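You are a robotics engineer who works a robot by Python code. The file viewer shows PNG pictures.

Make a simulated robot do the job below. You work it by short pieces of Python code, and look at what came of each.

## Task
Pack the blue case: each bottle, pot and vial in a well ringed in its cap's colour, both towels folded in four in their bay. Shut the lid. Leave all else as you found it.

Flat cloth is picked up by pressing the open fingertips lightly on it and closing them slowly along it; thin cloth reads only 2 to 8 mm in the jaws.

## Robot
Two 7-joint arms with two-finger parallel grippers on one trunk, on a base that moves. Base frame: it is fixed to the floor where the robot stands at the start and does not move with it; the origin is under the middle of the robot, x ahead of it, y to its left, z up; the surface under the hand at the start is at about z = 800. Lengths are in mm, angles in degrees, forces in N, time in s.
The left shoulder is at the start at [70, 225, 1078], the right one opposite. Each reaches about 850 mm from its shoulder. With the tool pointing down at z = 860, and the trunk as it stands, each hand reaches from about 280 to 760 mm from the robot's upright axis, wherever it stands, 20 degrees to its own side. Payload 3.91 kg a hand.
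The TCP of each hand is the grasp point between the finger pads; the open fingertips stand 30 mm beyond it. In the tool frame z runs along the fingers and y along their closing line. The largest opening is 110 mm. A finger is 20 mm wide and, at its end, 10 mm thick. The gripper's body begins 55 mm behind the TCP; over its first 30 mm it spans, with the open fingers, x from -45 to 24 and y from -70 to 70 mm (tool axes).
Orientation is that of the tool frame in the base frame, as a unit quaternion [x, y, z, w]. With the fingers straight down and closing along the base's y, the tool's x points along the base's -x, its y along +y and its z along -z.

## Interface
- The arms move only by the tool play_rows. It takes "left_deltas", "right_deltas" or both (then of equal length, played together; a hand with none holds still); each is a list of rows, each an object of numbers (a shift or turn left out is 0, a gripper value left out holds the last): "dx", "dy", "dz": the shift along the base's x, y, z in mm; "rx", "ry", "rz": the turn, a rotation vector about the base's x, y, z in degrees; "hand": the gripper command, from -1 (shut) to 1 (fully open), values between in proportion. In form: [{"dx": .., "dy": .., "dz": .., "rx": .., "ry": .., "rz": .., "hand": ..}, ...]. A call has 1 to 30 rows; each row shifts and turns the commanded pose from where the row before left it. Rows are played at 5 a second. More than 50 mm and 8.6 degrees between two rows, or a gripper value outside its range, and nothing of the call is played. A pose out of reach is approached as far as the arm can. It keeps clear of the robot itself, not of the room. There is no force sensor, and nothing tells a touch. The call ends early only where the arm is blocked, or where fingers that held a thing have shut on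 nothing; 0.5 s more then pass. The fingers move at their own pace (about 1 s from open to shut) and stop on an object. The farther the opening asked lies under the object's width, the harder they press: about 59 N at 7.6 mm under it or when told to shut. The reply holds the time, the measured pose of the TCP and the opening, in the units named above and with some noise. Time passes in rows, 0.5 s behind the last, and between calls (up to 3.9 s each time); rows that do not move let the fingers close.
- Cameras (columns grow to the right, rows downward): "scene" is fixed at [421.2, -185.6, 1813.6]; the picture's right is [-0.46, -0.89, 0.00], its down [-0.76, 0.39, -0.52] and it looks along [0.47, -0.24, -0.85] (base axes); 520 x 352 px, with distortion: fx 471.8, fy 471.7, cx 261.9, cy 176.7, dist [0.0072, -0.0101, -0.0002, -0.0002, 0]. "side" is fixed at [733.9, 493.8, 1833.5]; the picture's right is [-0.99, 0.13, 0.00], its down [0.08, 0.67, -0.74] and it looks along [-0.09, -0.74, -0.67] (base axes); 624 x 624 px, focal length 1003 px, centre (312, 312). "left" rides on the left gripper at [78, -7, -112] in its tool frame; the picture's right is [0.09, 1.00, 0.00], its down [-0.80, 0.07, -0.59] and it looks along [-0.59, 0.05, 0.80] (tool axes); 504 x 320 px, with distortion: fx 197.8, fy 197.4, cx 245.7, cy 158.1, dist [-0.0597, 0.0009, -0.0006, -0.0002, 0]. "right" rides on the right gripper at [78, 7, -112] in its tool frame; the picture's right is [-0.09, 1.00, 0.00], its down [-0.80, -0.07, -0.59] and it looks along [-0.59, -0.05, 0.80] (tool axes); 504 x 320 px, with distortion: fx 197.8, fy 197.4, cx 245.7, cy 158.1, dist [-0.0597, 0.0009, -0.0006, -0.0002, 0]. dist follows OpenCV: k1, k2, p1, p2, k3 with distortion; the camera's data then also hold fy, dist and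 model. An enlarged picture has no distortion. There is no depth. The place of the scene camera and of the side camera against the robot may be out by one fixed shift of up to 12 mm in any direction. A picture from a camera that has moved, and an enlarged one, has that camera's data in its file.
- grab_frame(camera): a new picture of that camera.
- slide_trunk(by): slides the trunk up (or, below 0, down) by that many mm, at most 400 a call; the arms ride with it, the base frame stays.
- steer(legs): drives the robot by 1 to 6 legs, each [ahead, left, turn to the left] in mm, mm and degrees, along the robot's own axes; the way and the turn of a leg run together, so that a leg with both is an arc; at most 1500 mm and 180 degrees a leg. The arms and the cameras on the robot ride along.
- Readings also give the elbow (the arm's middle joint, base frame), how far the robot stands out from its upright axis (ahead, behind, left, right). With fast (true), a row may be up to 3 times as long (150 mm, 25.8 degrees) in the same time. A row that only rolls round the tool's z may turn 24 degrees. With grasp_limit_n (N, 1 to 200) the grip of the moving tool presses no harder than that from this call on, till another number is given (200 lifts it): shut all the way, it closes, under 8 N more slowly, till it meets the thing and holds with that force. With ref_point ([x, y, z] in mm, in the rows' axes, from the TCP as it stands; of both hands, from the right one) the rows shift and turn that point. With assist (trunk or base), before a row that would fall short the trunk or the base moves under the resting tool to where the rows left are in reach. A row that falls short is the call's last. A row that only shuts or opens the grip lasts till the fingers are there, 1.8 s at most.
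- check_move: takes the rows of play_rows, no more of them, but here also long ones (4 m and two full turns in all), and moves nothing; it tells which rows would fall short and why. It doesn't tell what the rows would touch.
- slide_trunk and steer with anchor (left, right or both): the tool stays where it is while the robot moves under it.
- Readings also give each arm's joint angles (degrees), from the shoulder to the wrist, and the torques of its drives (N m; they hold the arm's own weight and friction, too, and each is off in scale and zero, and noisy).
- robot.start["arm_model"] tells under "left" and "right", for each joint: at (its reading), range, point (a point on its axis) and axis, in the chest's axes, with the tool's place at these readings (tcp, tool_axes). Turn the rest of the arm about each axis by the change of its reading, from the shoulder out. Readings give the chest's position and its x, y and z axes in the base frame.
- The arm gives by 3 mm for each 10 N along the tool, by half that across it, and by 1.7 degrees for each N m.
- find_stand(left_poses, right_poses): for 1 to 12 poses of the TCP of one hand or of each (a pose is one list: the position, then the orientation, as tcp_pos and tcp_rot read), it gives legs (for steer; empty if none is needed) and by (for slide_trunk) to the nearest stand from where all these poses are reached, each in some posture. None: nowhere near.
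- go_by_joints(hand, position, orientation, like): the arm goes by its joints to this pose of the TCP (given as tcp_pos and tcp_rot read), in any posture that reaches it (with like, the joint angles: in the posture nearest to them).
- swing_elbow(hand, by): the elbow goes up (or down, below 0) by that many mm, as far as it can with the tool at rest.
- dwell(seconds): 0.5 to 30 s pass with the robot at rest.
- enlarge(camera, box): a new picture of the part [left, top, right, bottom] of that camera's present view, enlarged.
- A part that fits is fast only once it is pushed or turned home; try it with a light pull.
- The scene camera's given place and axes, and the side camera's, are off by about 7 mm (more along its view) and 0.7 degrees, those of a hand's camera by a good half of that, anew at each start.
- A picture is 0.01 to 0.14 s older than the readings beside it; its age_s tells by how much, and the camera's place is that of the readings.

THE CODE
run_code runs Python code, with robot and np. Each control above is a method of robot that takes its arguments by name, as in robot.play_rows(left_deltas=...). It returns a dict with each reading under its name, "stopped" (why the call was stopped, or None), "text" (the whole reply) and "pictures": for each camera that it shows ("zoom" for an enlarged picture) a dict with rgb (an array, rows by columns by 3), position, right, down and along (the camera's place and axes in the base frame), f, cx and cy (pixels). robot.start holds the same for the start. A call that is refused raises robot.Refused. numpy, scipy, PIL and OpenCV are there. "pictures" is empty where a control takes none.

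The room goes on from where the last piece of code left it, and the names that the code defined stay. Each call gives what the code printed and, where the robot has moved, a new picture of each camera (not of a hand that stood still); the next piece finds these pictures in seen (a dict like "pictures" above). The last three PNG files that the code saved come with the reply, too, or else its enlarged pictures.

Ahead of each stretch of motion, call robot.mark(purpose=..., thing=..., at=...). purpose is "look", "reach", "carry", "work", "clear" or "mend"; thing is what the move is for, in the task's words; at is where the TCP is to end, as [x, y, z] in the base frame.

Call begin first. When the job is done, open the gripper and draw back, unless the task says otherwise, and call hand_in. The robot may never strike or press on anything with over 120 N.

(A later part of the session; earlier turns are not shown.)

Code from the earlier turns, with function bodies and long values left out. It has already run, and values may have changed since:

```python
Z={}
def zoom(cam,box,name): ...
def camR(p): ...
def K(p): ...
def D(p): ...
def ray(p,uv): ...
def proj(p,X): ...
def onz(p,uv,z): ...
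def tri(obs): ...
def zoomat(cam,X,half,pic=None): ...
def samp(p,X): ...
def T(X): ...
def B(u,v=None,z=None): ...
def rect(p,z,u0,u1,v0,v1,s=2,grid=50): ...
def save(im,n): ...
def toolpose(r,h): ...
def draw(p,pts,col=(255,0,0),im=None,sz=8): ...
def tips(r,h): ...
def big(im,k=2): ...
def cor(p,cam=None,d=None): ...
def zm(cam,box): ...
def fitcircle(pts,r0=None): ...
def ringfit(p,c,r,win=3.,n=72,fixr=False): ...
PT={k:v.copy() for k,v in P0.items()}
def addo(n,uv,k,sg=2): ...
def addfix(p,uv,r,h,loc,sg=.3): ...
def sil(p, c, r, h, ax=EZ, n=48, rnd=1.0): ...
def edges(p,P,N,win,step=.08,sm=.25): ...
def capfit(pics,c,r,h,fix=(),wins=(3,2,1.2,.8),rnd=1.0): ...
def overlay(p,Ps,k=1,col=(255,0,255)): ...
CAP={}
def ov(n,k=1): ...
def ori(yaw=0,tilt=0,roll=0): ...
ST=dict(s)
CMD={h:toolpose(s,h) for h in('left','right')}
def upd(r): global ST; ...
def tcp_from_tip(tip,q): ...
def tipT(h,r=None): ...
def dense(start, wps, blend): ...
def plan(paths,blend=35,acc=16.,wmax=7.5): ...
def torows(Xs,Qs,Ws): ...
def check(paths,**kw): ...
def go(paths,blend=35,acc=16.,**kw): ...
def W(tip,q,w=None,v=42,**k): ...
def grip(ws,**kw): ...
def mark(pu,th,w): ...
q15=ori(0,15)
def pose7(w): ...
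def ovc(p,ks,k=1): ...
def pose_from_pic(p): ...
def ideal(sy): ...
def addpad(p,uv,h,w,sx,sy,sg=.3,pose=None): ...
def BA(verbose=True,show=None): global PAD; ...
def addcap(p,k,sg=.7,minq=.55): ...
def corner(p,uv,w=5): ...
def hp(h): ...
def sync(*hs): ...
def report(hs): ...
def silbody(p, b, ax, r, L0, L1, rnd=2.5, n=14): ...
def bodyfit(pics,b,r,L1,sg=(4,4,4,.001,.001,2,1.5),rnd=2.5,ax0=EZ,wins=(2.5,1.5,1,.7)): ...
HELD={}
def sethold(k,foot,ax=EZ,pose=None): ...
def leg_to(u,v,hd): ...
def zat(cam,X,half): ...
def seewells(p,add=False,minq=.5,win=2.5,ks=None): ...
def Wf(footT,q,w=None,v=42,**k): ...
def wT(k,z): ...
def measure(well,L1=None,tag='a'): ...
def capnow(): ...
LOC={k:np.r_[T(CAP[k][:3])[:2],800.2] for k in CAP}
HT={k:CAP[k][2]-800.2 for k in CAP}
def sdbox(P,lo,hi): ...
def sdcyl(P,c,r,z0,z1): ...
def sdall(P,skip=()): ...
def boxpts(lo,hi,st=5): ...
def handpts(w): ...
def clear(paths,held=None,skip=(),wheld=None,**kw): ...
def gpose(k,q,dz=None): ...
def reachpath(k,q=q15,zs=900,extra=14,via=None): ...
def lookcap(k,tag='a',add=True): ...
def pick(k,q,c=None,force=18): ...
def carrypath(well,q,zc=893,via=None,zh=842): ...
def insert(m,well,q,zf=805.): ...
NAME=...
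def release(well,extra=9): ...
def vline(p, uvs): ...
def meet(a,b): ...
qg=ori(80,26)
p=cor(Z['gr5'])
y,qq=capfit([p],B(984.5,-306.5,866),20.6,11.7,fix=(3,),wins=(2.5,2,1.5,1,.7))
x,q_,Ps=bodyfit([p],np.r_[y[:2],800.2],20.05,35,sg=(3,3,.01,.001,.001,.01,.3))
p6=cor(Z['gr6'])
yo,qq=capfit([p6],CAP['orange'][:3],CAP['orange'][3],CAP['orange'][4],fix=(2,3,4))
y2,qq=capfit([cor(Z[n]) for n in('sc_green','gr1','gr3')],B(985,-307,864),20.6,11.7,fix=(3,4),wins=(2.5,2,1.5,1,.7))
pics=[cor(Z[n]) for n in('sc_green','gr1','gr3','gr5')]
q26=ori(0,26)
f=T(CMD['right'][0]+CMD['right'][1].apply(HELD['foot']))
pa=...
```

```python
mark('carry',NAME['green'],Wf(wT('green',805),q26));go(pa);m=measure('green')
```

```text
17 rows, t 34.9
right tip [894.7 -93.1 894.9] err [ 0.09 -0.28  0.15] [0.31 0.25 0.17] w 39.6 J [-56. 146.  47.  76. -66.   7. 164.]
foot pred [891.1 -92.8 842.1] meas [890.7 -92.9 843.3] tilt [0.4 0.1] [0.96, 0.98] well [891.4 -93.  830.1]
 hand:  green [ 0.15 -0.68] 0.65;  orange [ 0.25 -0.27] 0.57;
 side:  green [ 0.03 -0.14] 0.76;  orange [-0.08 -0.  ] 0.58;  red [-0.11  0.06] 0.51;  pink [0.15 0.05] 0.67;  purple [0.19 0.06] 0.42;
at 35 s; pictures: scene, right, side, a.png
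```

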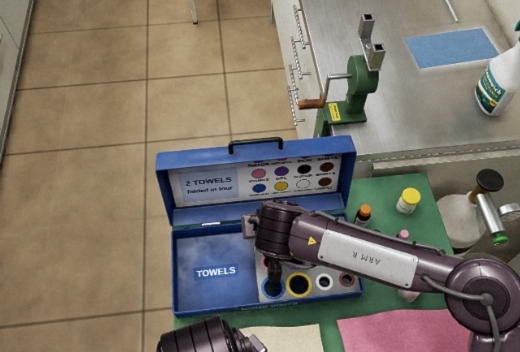

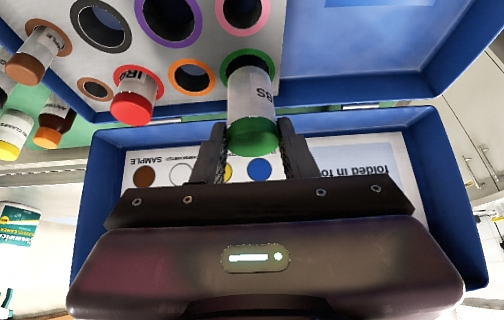

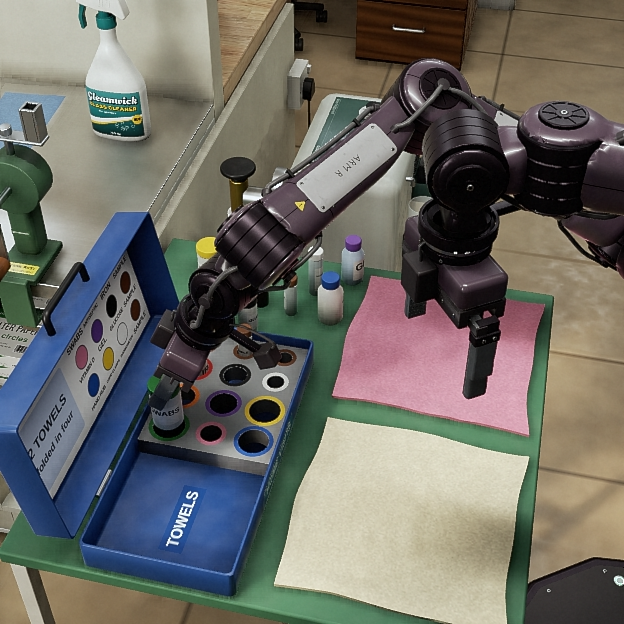

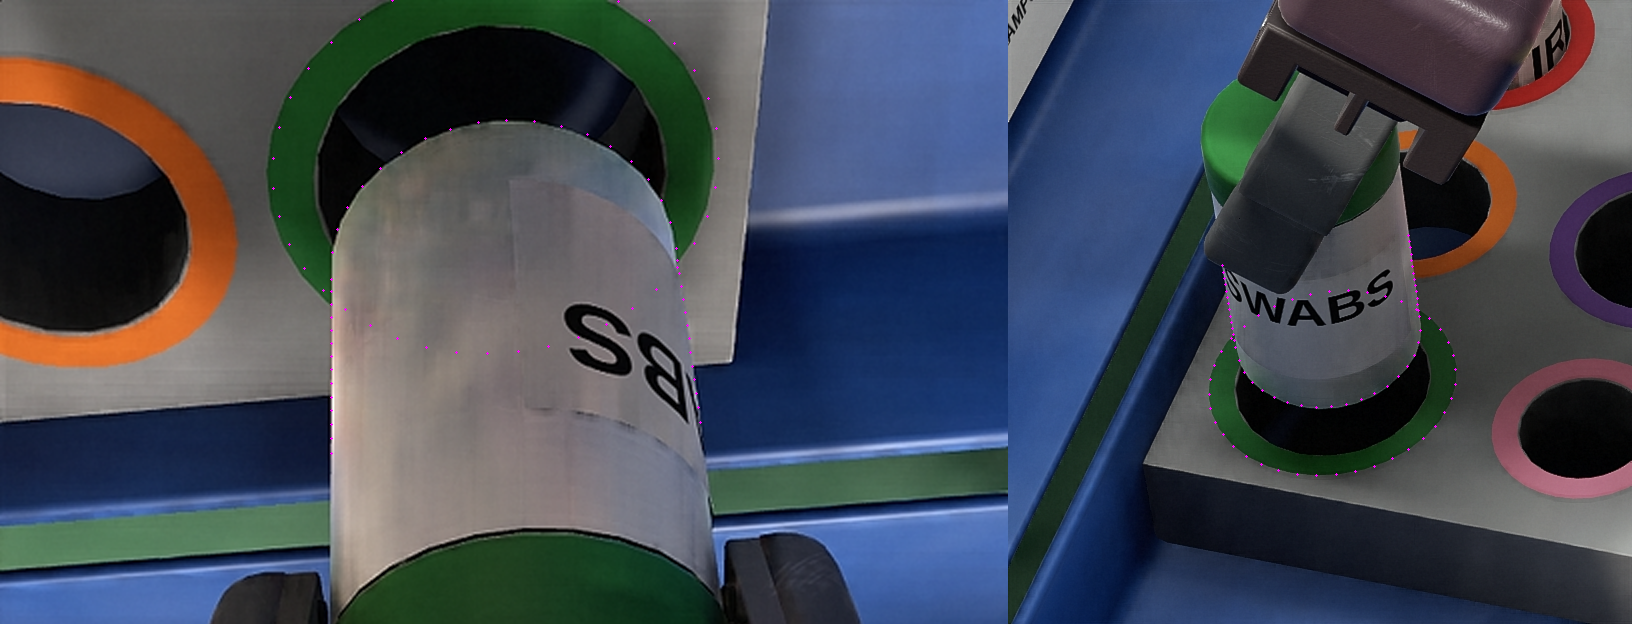

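```python
ok=insert(m,'green',q26,804.5);print(ok)
q20=ori(0,20)
def nextreach(k,q,zs=892,**kw):
    pa={'right':reachpath(k,q,zs=zs,**kw)};res=clear(pa)
    r=check(pa)
    if min(v[0] for v in res.values())<3 or 'every row' not in r['text']: print('NOT MOVED');return None
    mark('reach',NAME[k],W(gpose(k,q),q));go(pa);return lookcap(k)
if ok:
    release('green');c=nextreach('orange',q20)
```

```text
off [ 0.1 -0.7  0. ] corr [ 0.8 -0.8]
5 rows, t 36.3
right tip [895.1 -94.2 857.5] err [-0.01 -0.26  0.22] [ 0.01 -0.06 -0.36] w 39.6 J [-60. 145.  46.  77. -63.   4. 166.]
foot [891.5 -94.  804.7] cap pred [891.5 -94.  872.9] seen [891.8 -94.2 874.1] [0.71]
True
right tip [895.6 -94.1 857.4] err [ 0.45 -0.21  0.17] [ 0.04  0.01 -0.35] w 50.6 J [-60. 145.  46.  77. -63.   4. 166.]
clear: [((2.8, 1.5), ('fing', 'green')), ((12.1, 9.0), ('fing', 'orange')), ((14.2, 7.8), ('fing', 'lid'))]
9 rows: every row is in reach
NOT MOVED
at 37 s; pictures: scene, right, side, c.png
```

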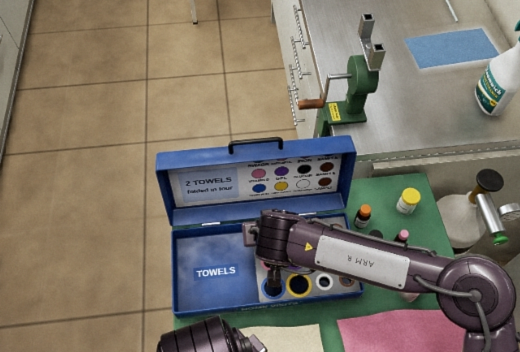

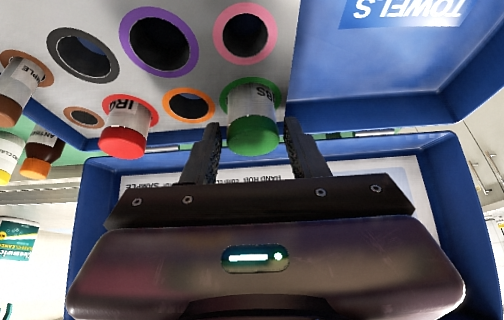

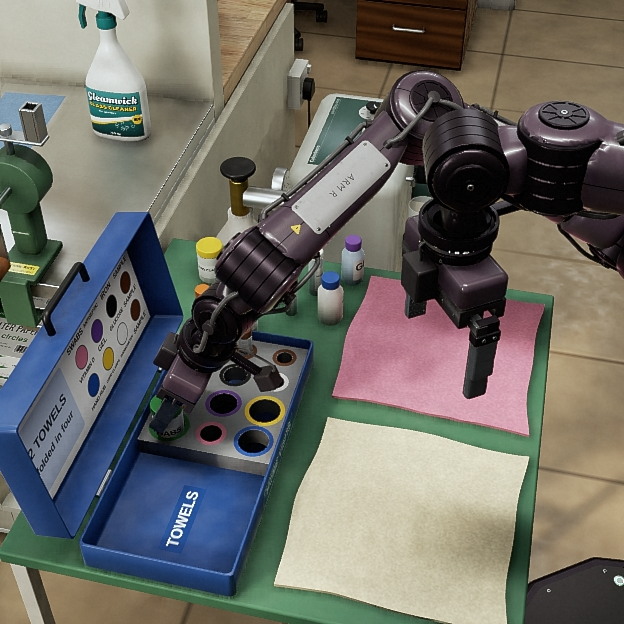

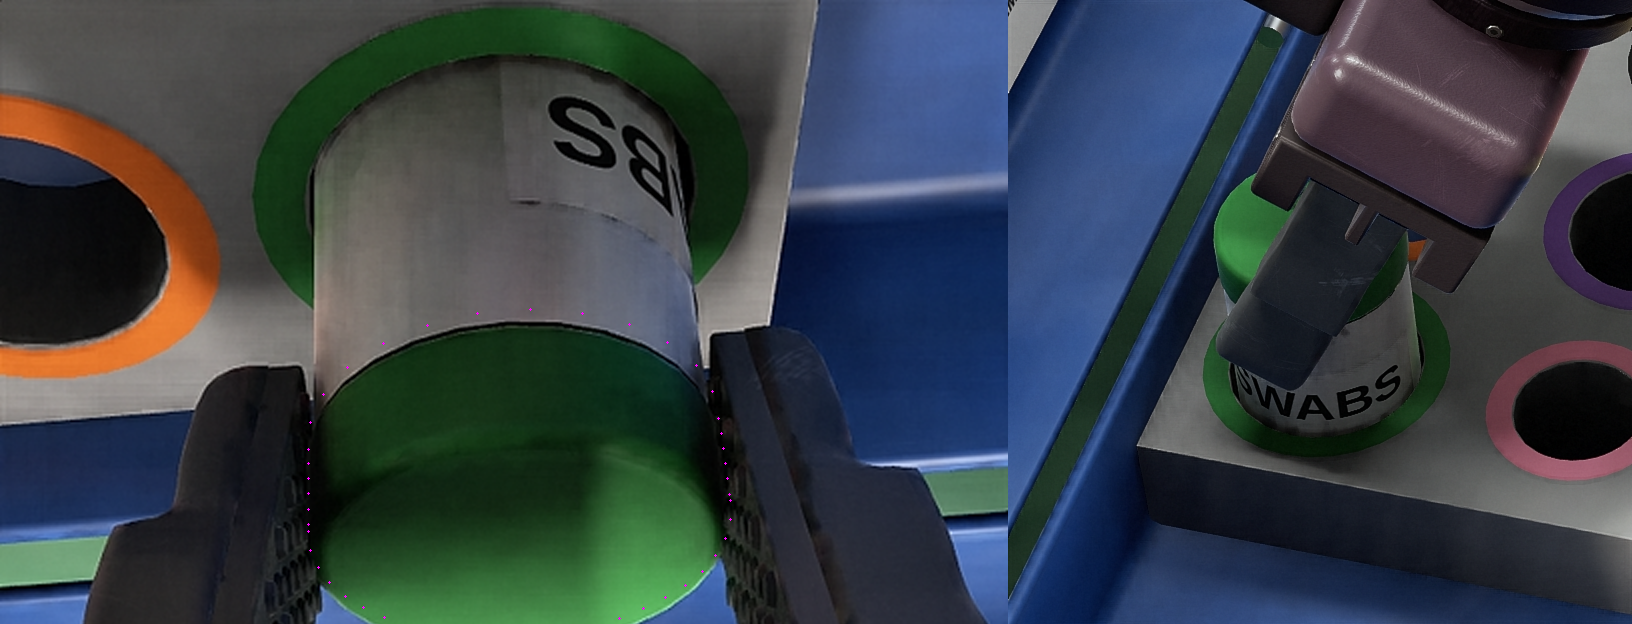

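```python
def fetch(k,well,q,zs=898,zc=890,qp=None,**kw):
    global m
    c=nextreach(k,q,zs=zs,**kw)
    if c is None or np.linalg.norm(c-CAP[k][:3])>2.5: print('halt before grasp');return False
    pick(k,q,c)
    if abs(ST['right_gripper_width']-2*CAP[k][3])>3.5: print('odd width');return False
    sync('right');qp=qp or q;pa={'right':carrypath(well,qp,zc=zc)};res=clear(pa,held=k,wheld=2*CAP[k][3])
    r=check({'right':pa['right']+[Wf(wT(well,805),qp)]})
    if min([v[0] for v in res.values()]+[99])<4 or 'every row' not in r['text']: print('NOT CARRIED');return False
    mark('carry',NAME[k],Wf(wT(well,805),qp));go(pa);m=measure(well);return True
fetch('orange','orange',q20)
```

```text
clear: [((3.4, 0.8), ('fing', 'green')), ((12.1, 10.0), ('fing', 'orange')), ((14.8, 8.5), ('fing', 'lid'))]
10 rows: every row is in reach
10 rows, t 39.5
right tip [ 914.1 -318.3  887.1] err [-0.87  0.1   0.02] [-0.02 -0.13  0.13] w 38.5 J [-40. 117.  35.  81. -71.   7. 137.]
orange map [ 913.4 -318.4  875.1] seen [ 913.2 -318.9  875.1] [1.0]
3 rows, t 40.3
right tip [ 914.9 -318.6  861.8] err [ 0.12  0.29 -0.3 ] [-0.03 -0.12  0.11] w 38.5 J [-42. 116.  34.  81. -68.   6. 138.]
right tip [ 915.2 -318.3  862.4] err [0.47 0.81 0.27] [-0.46 -0.02  0.14] w 21.2 J [-42. 116.  34.  81. -68.   6. 138.]
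in hand [22.8 -0.1 87.3] [-34.4  -0.1 -93.9]
clear: [((13.0, 4.8), ('held', 'lid')), ((14.1, 11.0), ('held', 'wall'))]
13 rows: every row is in reach
11 rows, t 45.1
right tip [ 892.2 -148.3  902.7] err [-0.37 -0.23 -0.85] [0.04 0.18 0.13] w 21.2 J [-51. 140.  42.  77. -68.  15. 158.]
foot pred [ 890.3 -148.4  841.1] meas [ 890.5 -148.5  840.8] tilt [-0.4  0.4] [0.98, 0.74] well [ 890.9 -148.2  830.1]
 hand:  green [ 0.28 -0.87] 0.43;  orange [ 0.15 -0.48] 0.75;  red [ 0.03 -0.3 ] 0.5;
 side:  green [ 0.01 -0.16] 0.53;  orange [-0.03 -0.02] 0.56;  red [-0.21  0.04] 0.51;  b1 [-0.09 -0.1 ] 0.67;  pink [ 0.05 -0.18] 0.6;  purple [0.18 0.05] 0.67;  black [0.15 0.06] 0.46;
at 45 s; pictures: scene, right, side, a.png
```

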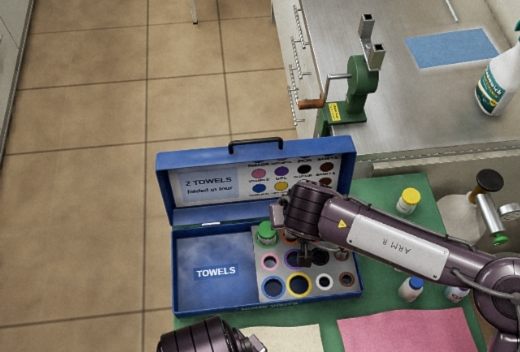

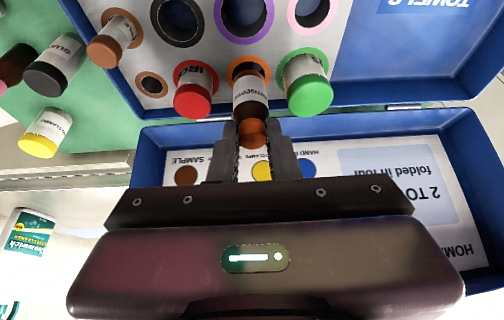

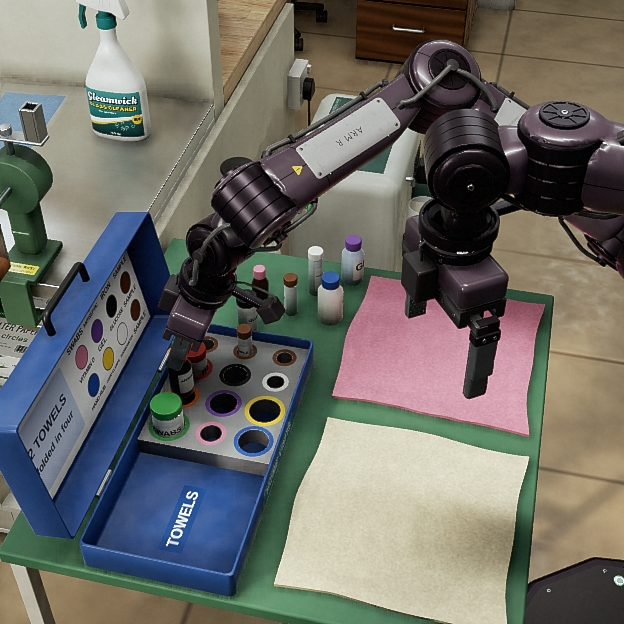

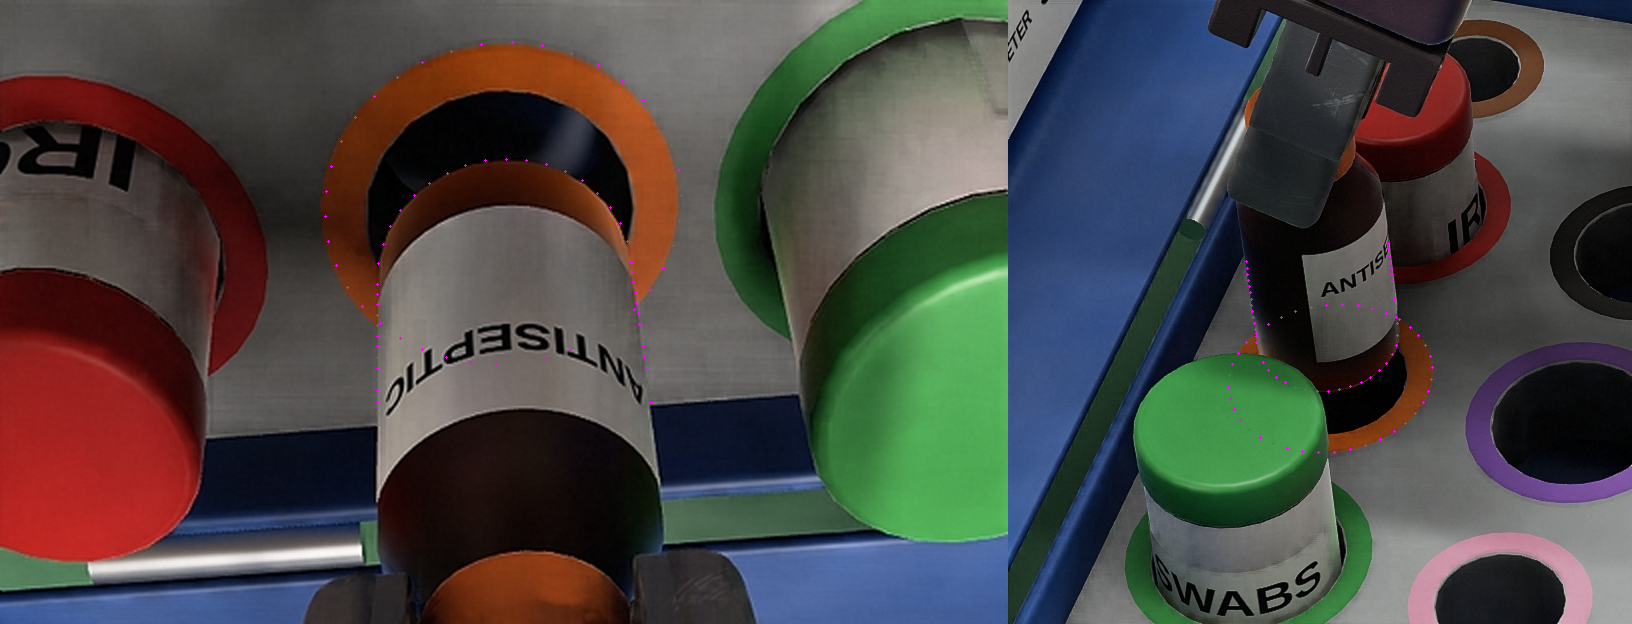

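```python
ok=insert(m,'orange',q20);print(ok)
if ok:
    release('orange',8);fetch('black','black',q15,zs=903)
```

```text
off [ 0.1 -0.5  0. ] corr [ 0.5 -0.2]
5 rows, t 46.6
right tip [ 892.8 -148.8  867.3] err [-0.13 -0.2   0.63] [ 0.26 -0.09 -0.36] w 21.2 J [-54. 139.  42.  78. -64.  12. 160.]
foot [ 891.  -148.5  805.6] cap pred [ 890.9 -148.9  880.5] seen [ 892.6 -148.9  879. ] [0.73]
True
right tip [ 893.4 -148.9  867.2] err [ 0.56 -0.22  0.62] [ 0.28 -0.04 -0.37] w 31.1 J [-54. 139.  42.  78. -64.  12. 160.]
clear: [((1.9, 0.0), ('fing', 'orange')), ((9.8, 1.0), ('fing', 'green')), ((11.4, 0.0), ('fing', 'red')), ((12.6, 9.0), ('fing', 'black'))]
9 rows: every row is in reach
NOT MOVED
halt before grasp
at 47 s; pictures: scene, right, side, c.png
```

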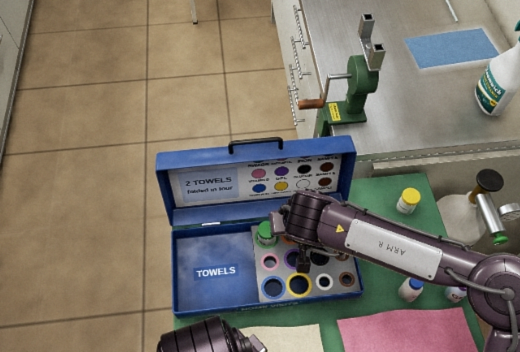

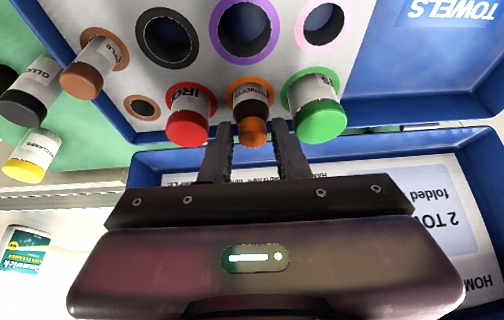

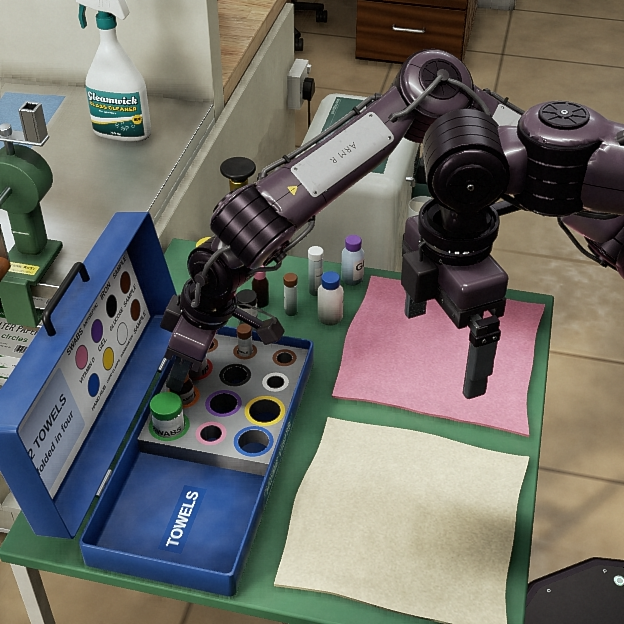

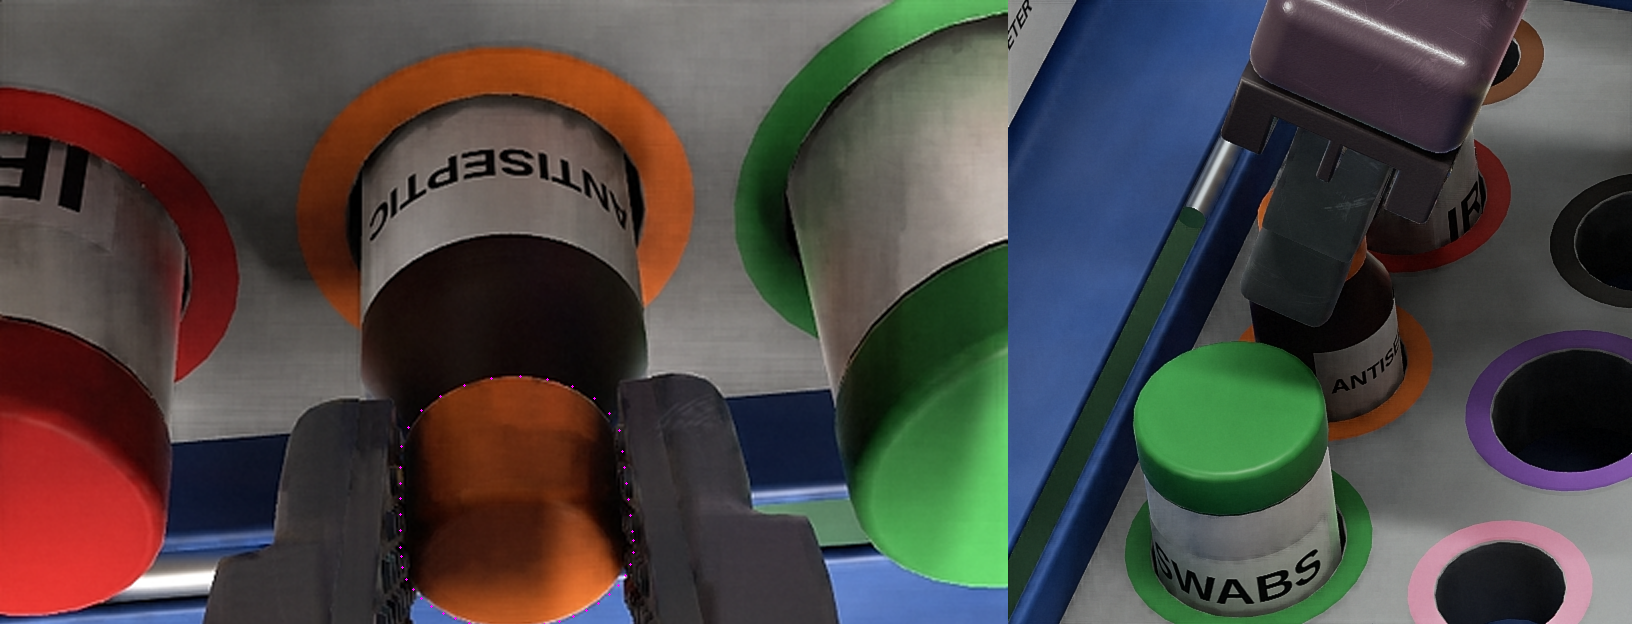

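```python
def nextreach(k,q,zs=892,**kw):
    pa={'right':reachpath(k,q,zs=zs,**kw)};res=clear(pa)
    r=check(pa)
    if min(v[0]+(2 if n[1]==HELD['k'] else 0) for n,v in res.items())<3 or 'every row' not in r['text']: print('NOT MOVED');return None
    mark('reach',NAME[k],W(gpose(k,q),q));go(pa);return lookcap(k)
fetch('black','black',q15,zs=903)
```

```text
clear: [((1.9, 0.0), ('fing', 'orange')), ((9.8, 1.0), ('fing', 'green')), ((11.4, 0.0), ('fing', 'red')), ((12.6, 9.0), ('fing', 'black'))]
9 rows: every row is in reach
9 rows, t 49.6
right tip [ 850.7 -326.9  878.6] err [-0.84  0.01 -0.35] [-0.02 -0.15 -0.06] w 44.6 J [-22. 117.  16.  94. -70.  12. 144.]
black map [ 850.  -326.8  866.9] seen [ 849.8 -327.3  866.9] [1.0]
3 rows, t 50.5
right tip [ 851.3 -327.   850.8] err [ 0.06  0.32 -0.17] [-0.05 -0.14 -0.04] w 44.6 J [-25. 116.  16.  95. -67.  10. 145.]
right tip [ 852.1 -327.6  850.9] err [ 1.   -0.23  0.04] [ 0.    0.29 -0.07] w 29.9 J [-26. 116.  16.  94. -67.  10. 144.]
in hand [14.7 -0.1 78.4] [-26.1  -0.1 -96.5]
clear: []
12 rows: every row is in reach
10 rows, t 54.6
right tip [ 833.8 -201.9  893. ] err [-0.29  0.72  0.39] [ 0.03 -0.05 -0.05] w 29.9 J [-37. 133.  30.  94. -66.  18. 162.]
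foot pred [ 832.3 -202.   842.4] meas [ 832.3 -201.7  842.4] tilt [-0.8 -0.3] [0.96, 0.98] well [ 832.5 -202.7  830.1]
 hand:  orange [ 0.07 -0.43] 0.47;  b1 [-0.02 -0.43] 0.5;  purple [ 0.27 -0.57] 0.54;  black [ 0.08 -0.39] 0.72;  b2 [-0.04 -0.14] 0.61;
 side:  orange [-0.05 -0.04] 0.43;  red [-0.19 -0.06] 0.49;  b1 [-0.09 -0.11] 0.76;  purple [ 0.08 -0.04] 0.81;  black [0.05 0.06] 0.81;  b2 [-0.13 -0.04] 0.56;  yellow [ 0.06 -0.1 ] 0.54;  white [0.14 0.05] 0.76;  b3 [0.22 0.08] 0.54;
at 55 s; pictures: scene, right, side, a.png
```

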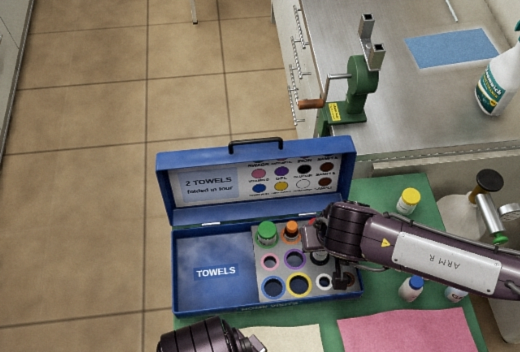

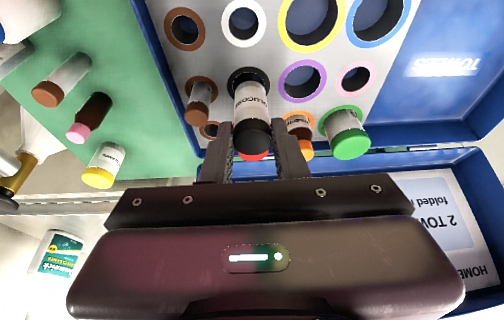

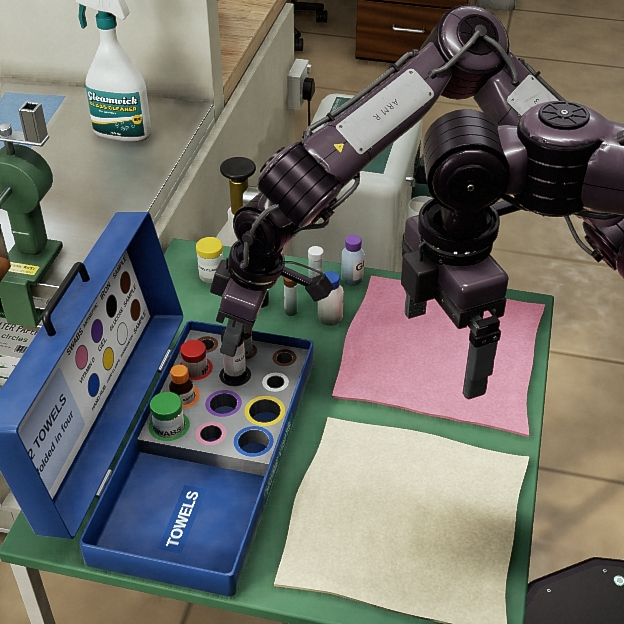

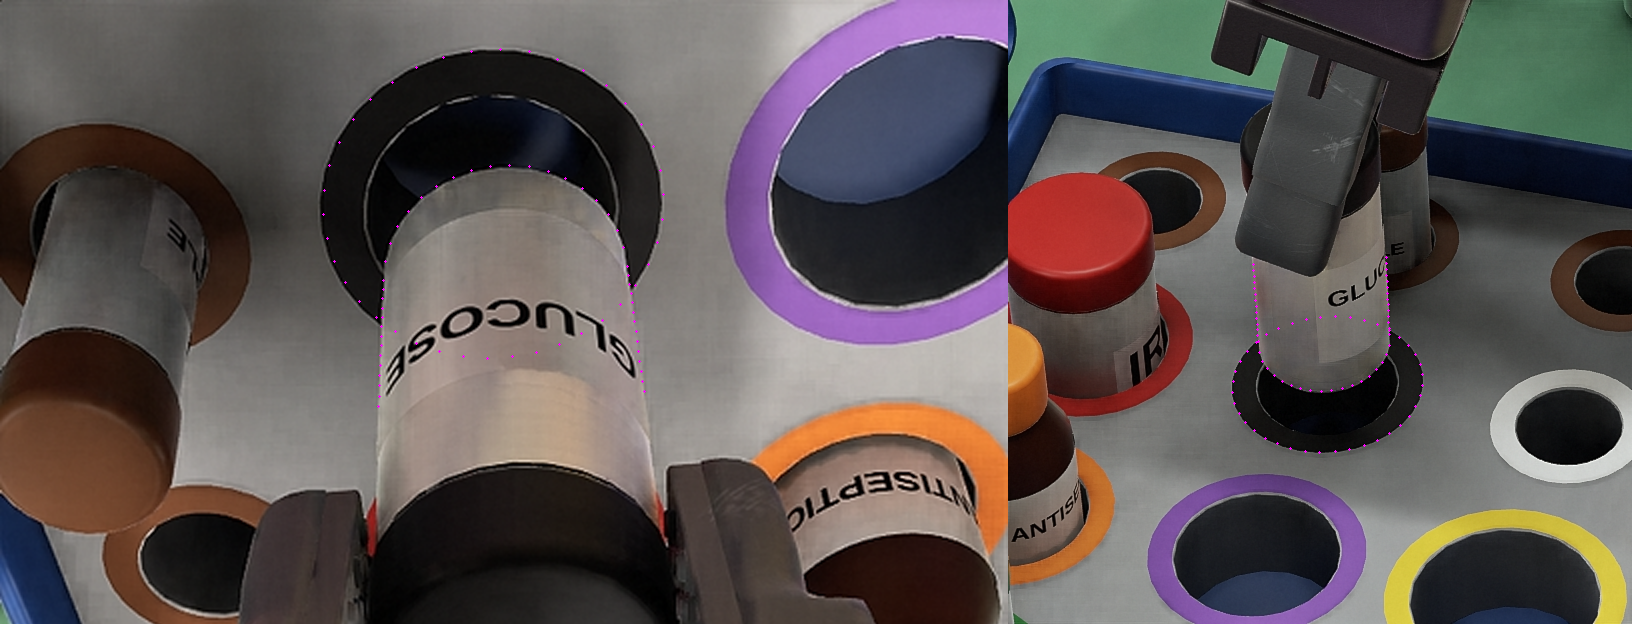

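```python
ok=insert(m,'black',q15);print(ok)
if ok:
    release('black',8);fetch('purple','purple',q15,zs=903,zc=896)
```

```text
off [ 0.1 -0.4  0. ] corr [ 0.2 -1.5]
5 rows, t 56.0
right tip [ 834.7 -203.6  855.3] err [ 0.18 -0.47 -0.3 ] [-0.07 -0.21  0.29] w 29.9 J [-41. 132.  29.  95. -62.  14. 163.]
foot [ 833.  -203.7  804.7] cap pred [ 832.8 -203.6  871.5] seen [ 832.8 -203.7  871.6] [0.75]
True
right tip [ 834.1 -203.5  855. ] err [-0.39 -0.37 -0.55] [-0.04 -0.13  0.29] w 38.9 J [-41. 132.  29.  95. -62.  14. 163.]
clear: [((3.2, 0.0), ('fing', 'black')), ((5.5, 0.0), ('fing', 'brown2')), ((12.9, 12.0), ('fing', 'purple'))]
12 rows: every row is in reach
12 rows, t 59.3
right tip [ 722.9 -478.7  891.3] err [ 0.72 -0.7   0.47] [ 0.03  0.12 -0.  ] w 38.9 J [ 41. 132. -48. 119. -63.  17. 133.]
purple map [ 721.1 -478.   878.8] seen [ 721.  -478.3  878.8] [0.96]
3 rows, t 60.3
right tip [ 722.1 -477.8  866.1] err [-0.05  0.52  0.28] [ 0.01  0.11 -0.05] w 38.9 J [ 41. 130. -52. 120. -60.  13. 133.]
right tip [ 721.6 -477.9  865.7] err [-0.66  0.41 -0.11] [ 0.06 -0.06 -0.03] w 23.4 J [ 41. 130. -52. 120. -60.  13. 133.]
in hand [18.  -0.2 93.4] [-25.7   0.  -96.6]
clear: []
17 rows: every row is in reach
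16 rows, t 65.7
right tip [ 835.  -147.6  907.8] err [ 0.99 -0.05 -0.15] [ 0.04 -0.08 -0.07] w 23.4 J [-44. 140.  38.  87. -69.  20. 164.]
foot pred [ 834.  -147.7  841.9] meas [ 833.7 -148.   842.1] tilt [0.4 0.2] [1.0, 0.8] well [ 832.9 -147.8  830.1]
 hand:  green [ 0.13 -1.05] 0.4;  red [-0.18 -0.63] 0.47;  pink [ 0.26 -0.8 ] 0.71;  purple [ 0.1  -0.61] 0.69;  black [ 0.1  -0.41] 0.51;
 side:  green [-0.03 -0.19] 0.43;  orange [-0.06 -0.05] 0.5;  red [-0.03  0.06] 0.39;  b1 [ 0.12 -0.12] 0.33;  pink [ 0.02 -0.1 ] 0.83;  purple [0.03 0.09] 0.83;  black [-0.08 -0.05] 0.58;  b2 [-0.11  0.08] 0.54;  blue [ 0.16 -0.03] 0.46;  yellow [0.14 0.08] 0.62;  white [0.17 0.05] 0.43;
at 66 s; pictures: scene, right, side, c.png, a.png
```

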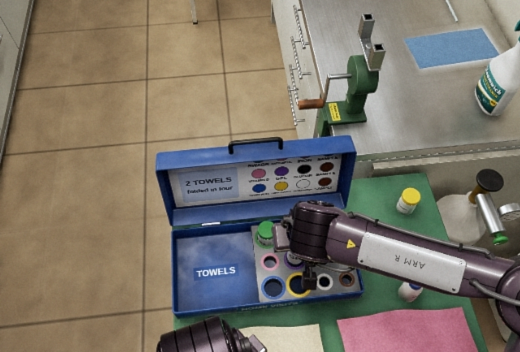

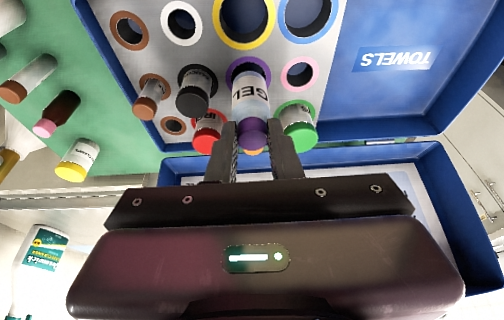

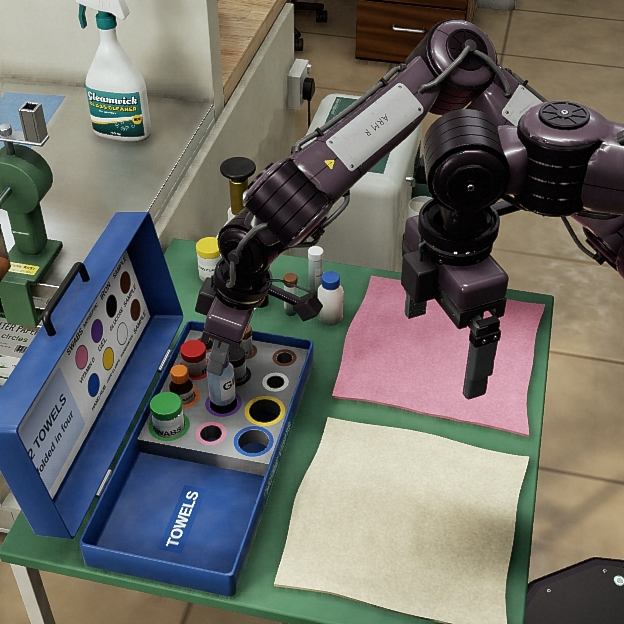

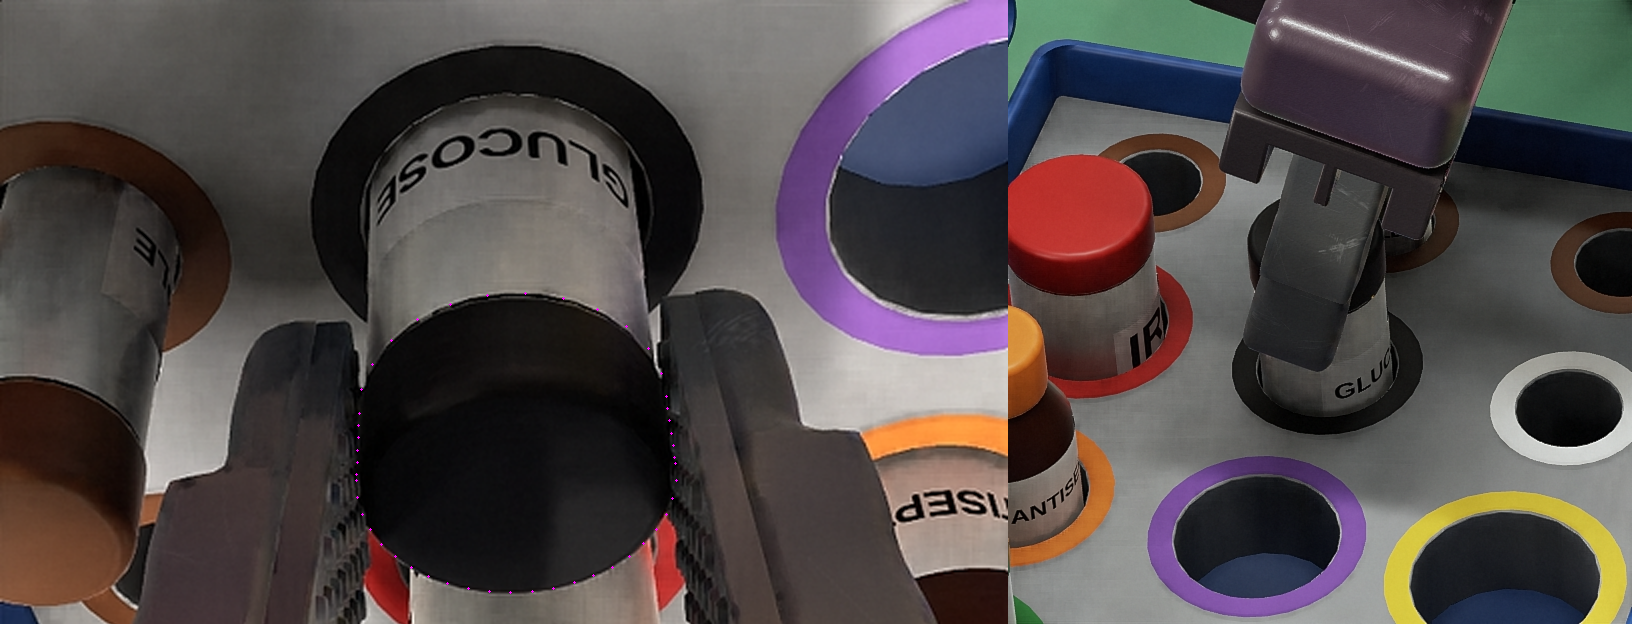

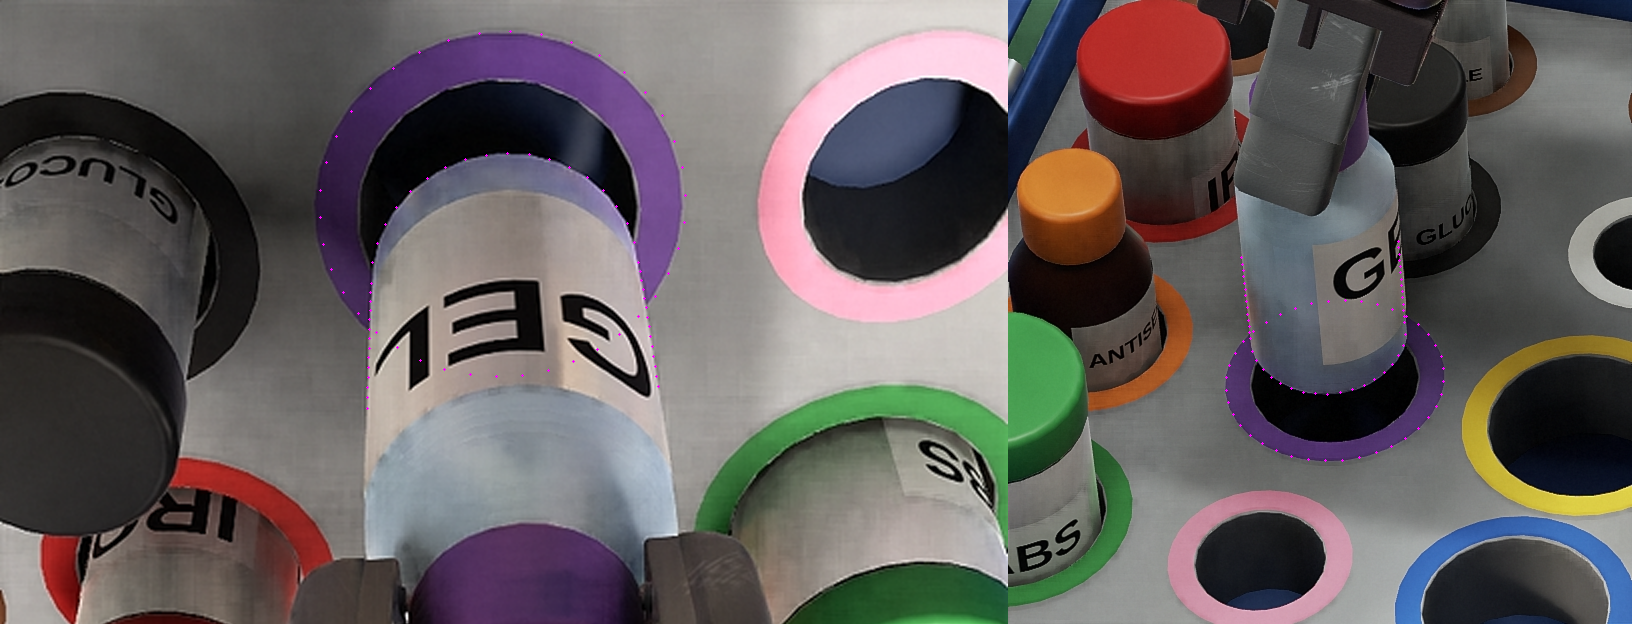

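```python
ok=insert(m,'purple',q15);print(ok)
if ok:
    release('purple',9);fetch('pink','pink',q15,zs=906,zc=896)
```

```text
off [ 0.1 -0.6  0. ] corr [-0.7 -0.4]
5 rows, t 67.0
right tip [ 833.4 -148.2  870.7] err [-0.52  0.03 -0.21] [-0.16  0.2  -0.02] w 23.4 J [-49. 137.  42.  88. -68.  14. 165.]
foot [ 832.1 -148.6  804.8] cap pred [ 832.4 -148.4  883.4] seen [ 833.  -148.3  883.2] [0.75]
True
right tip [ 833.8 -147.9  870.7] err [-0.31  0.34 -0.23] [-0.17 -0.   -0.  ] w 33.5 J [-49. 137.  42.  89. -68.  14. 165.]
clear: [((2.9, 0.0), ('fing', 'purple')), ((12.5, 0.0), ('fing', 'black')), ((13.0, 10.0), ('fing', 'pink'))]
10 rows: every row is in reach
10 rows, t 70.3
right tip [ 848.5 -389.3  880.9] err [-0.1   0.13 -0.05] [ 0.01 -0.17  0.02] w 33.5 J [ -5. 116.  -3.  95. -67.  14. 137.]
pink map [ 847.4 -389.5  869. ] seen [ 847.3 -389.8  869. ] [1.0]
3 rows, t 71.5
right tip [ 848.3 -389.7  856.6] err [-0.2   0.06  0.65] [ 0.03 -0.06  0.01] w 33.5 J [ -7. 114.  -4.  95. -65.  12. 137.]
right tip [ 848.6 -389.9  856.2] err [ 0.27 -0.11  0.28] [ 0.01  0.42 -0.02] w 17.5 J [ -8. 114.  -3.  94. -65.  12. 137.]
in hand [15.6 -0.  84.2] [-26.    0.1 -96.6]
clear: []
16 rows: every row is in reach
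15 rows, t 76.7
right tip [834.6 -93.1 898.4] err [ 0.05 -0.17 -0.02] [-0.21 -0.25 -0.11] w 17.5 J [-54. 145.  51.  79. -74.  16. 165.]
foot pred [833.9 -93.3 842. ] meas [833.9 -93.3 842.5] tilt [-0.7  0. ] [0.96, 0.8] well [833.4 -92.8 830.1]
 hand:  orange [-0.32 -0.67] 0.32;  pink [-0.09 -0.57] 0.81;  purple [-0.04 -0.35] 0.54;
 side:  green [-0.05 -0.19] 0.54;  orange [ 0.06 -0.03] 0.42;  pink [-0.02  0.12] 0.79;  purple [-0.06  0.01] 0.54;  black [-0.03  0.01] 0.39;  blue [0.2  0.07] 0.62;  yellow [0.14 0.06] 0.43;
at 77 s; pictures: scene, right, side, c.png, a.png
```

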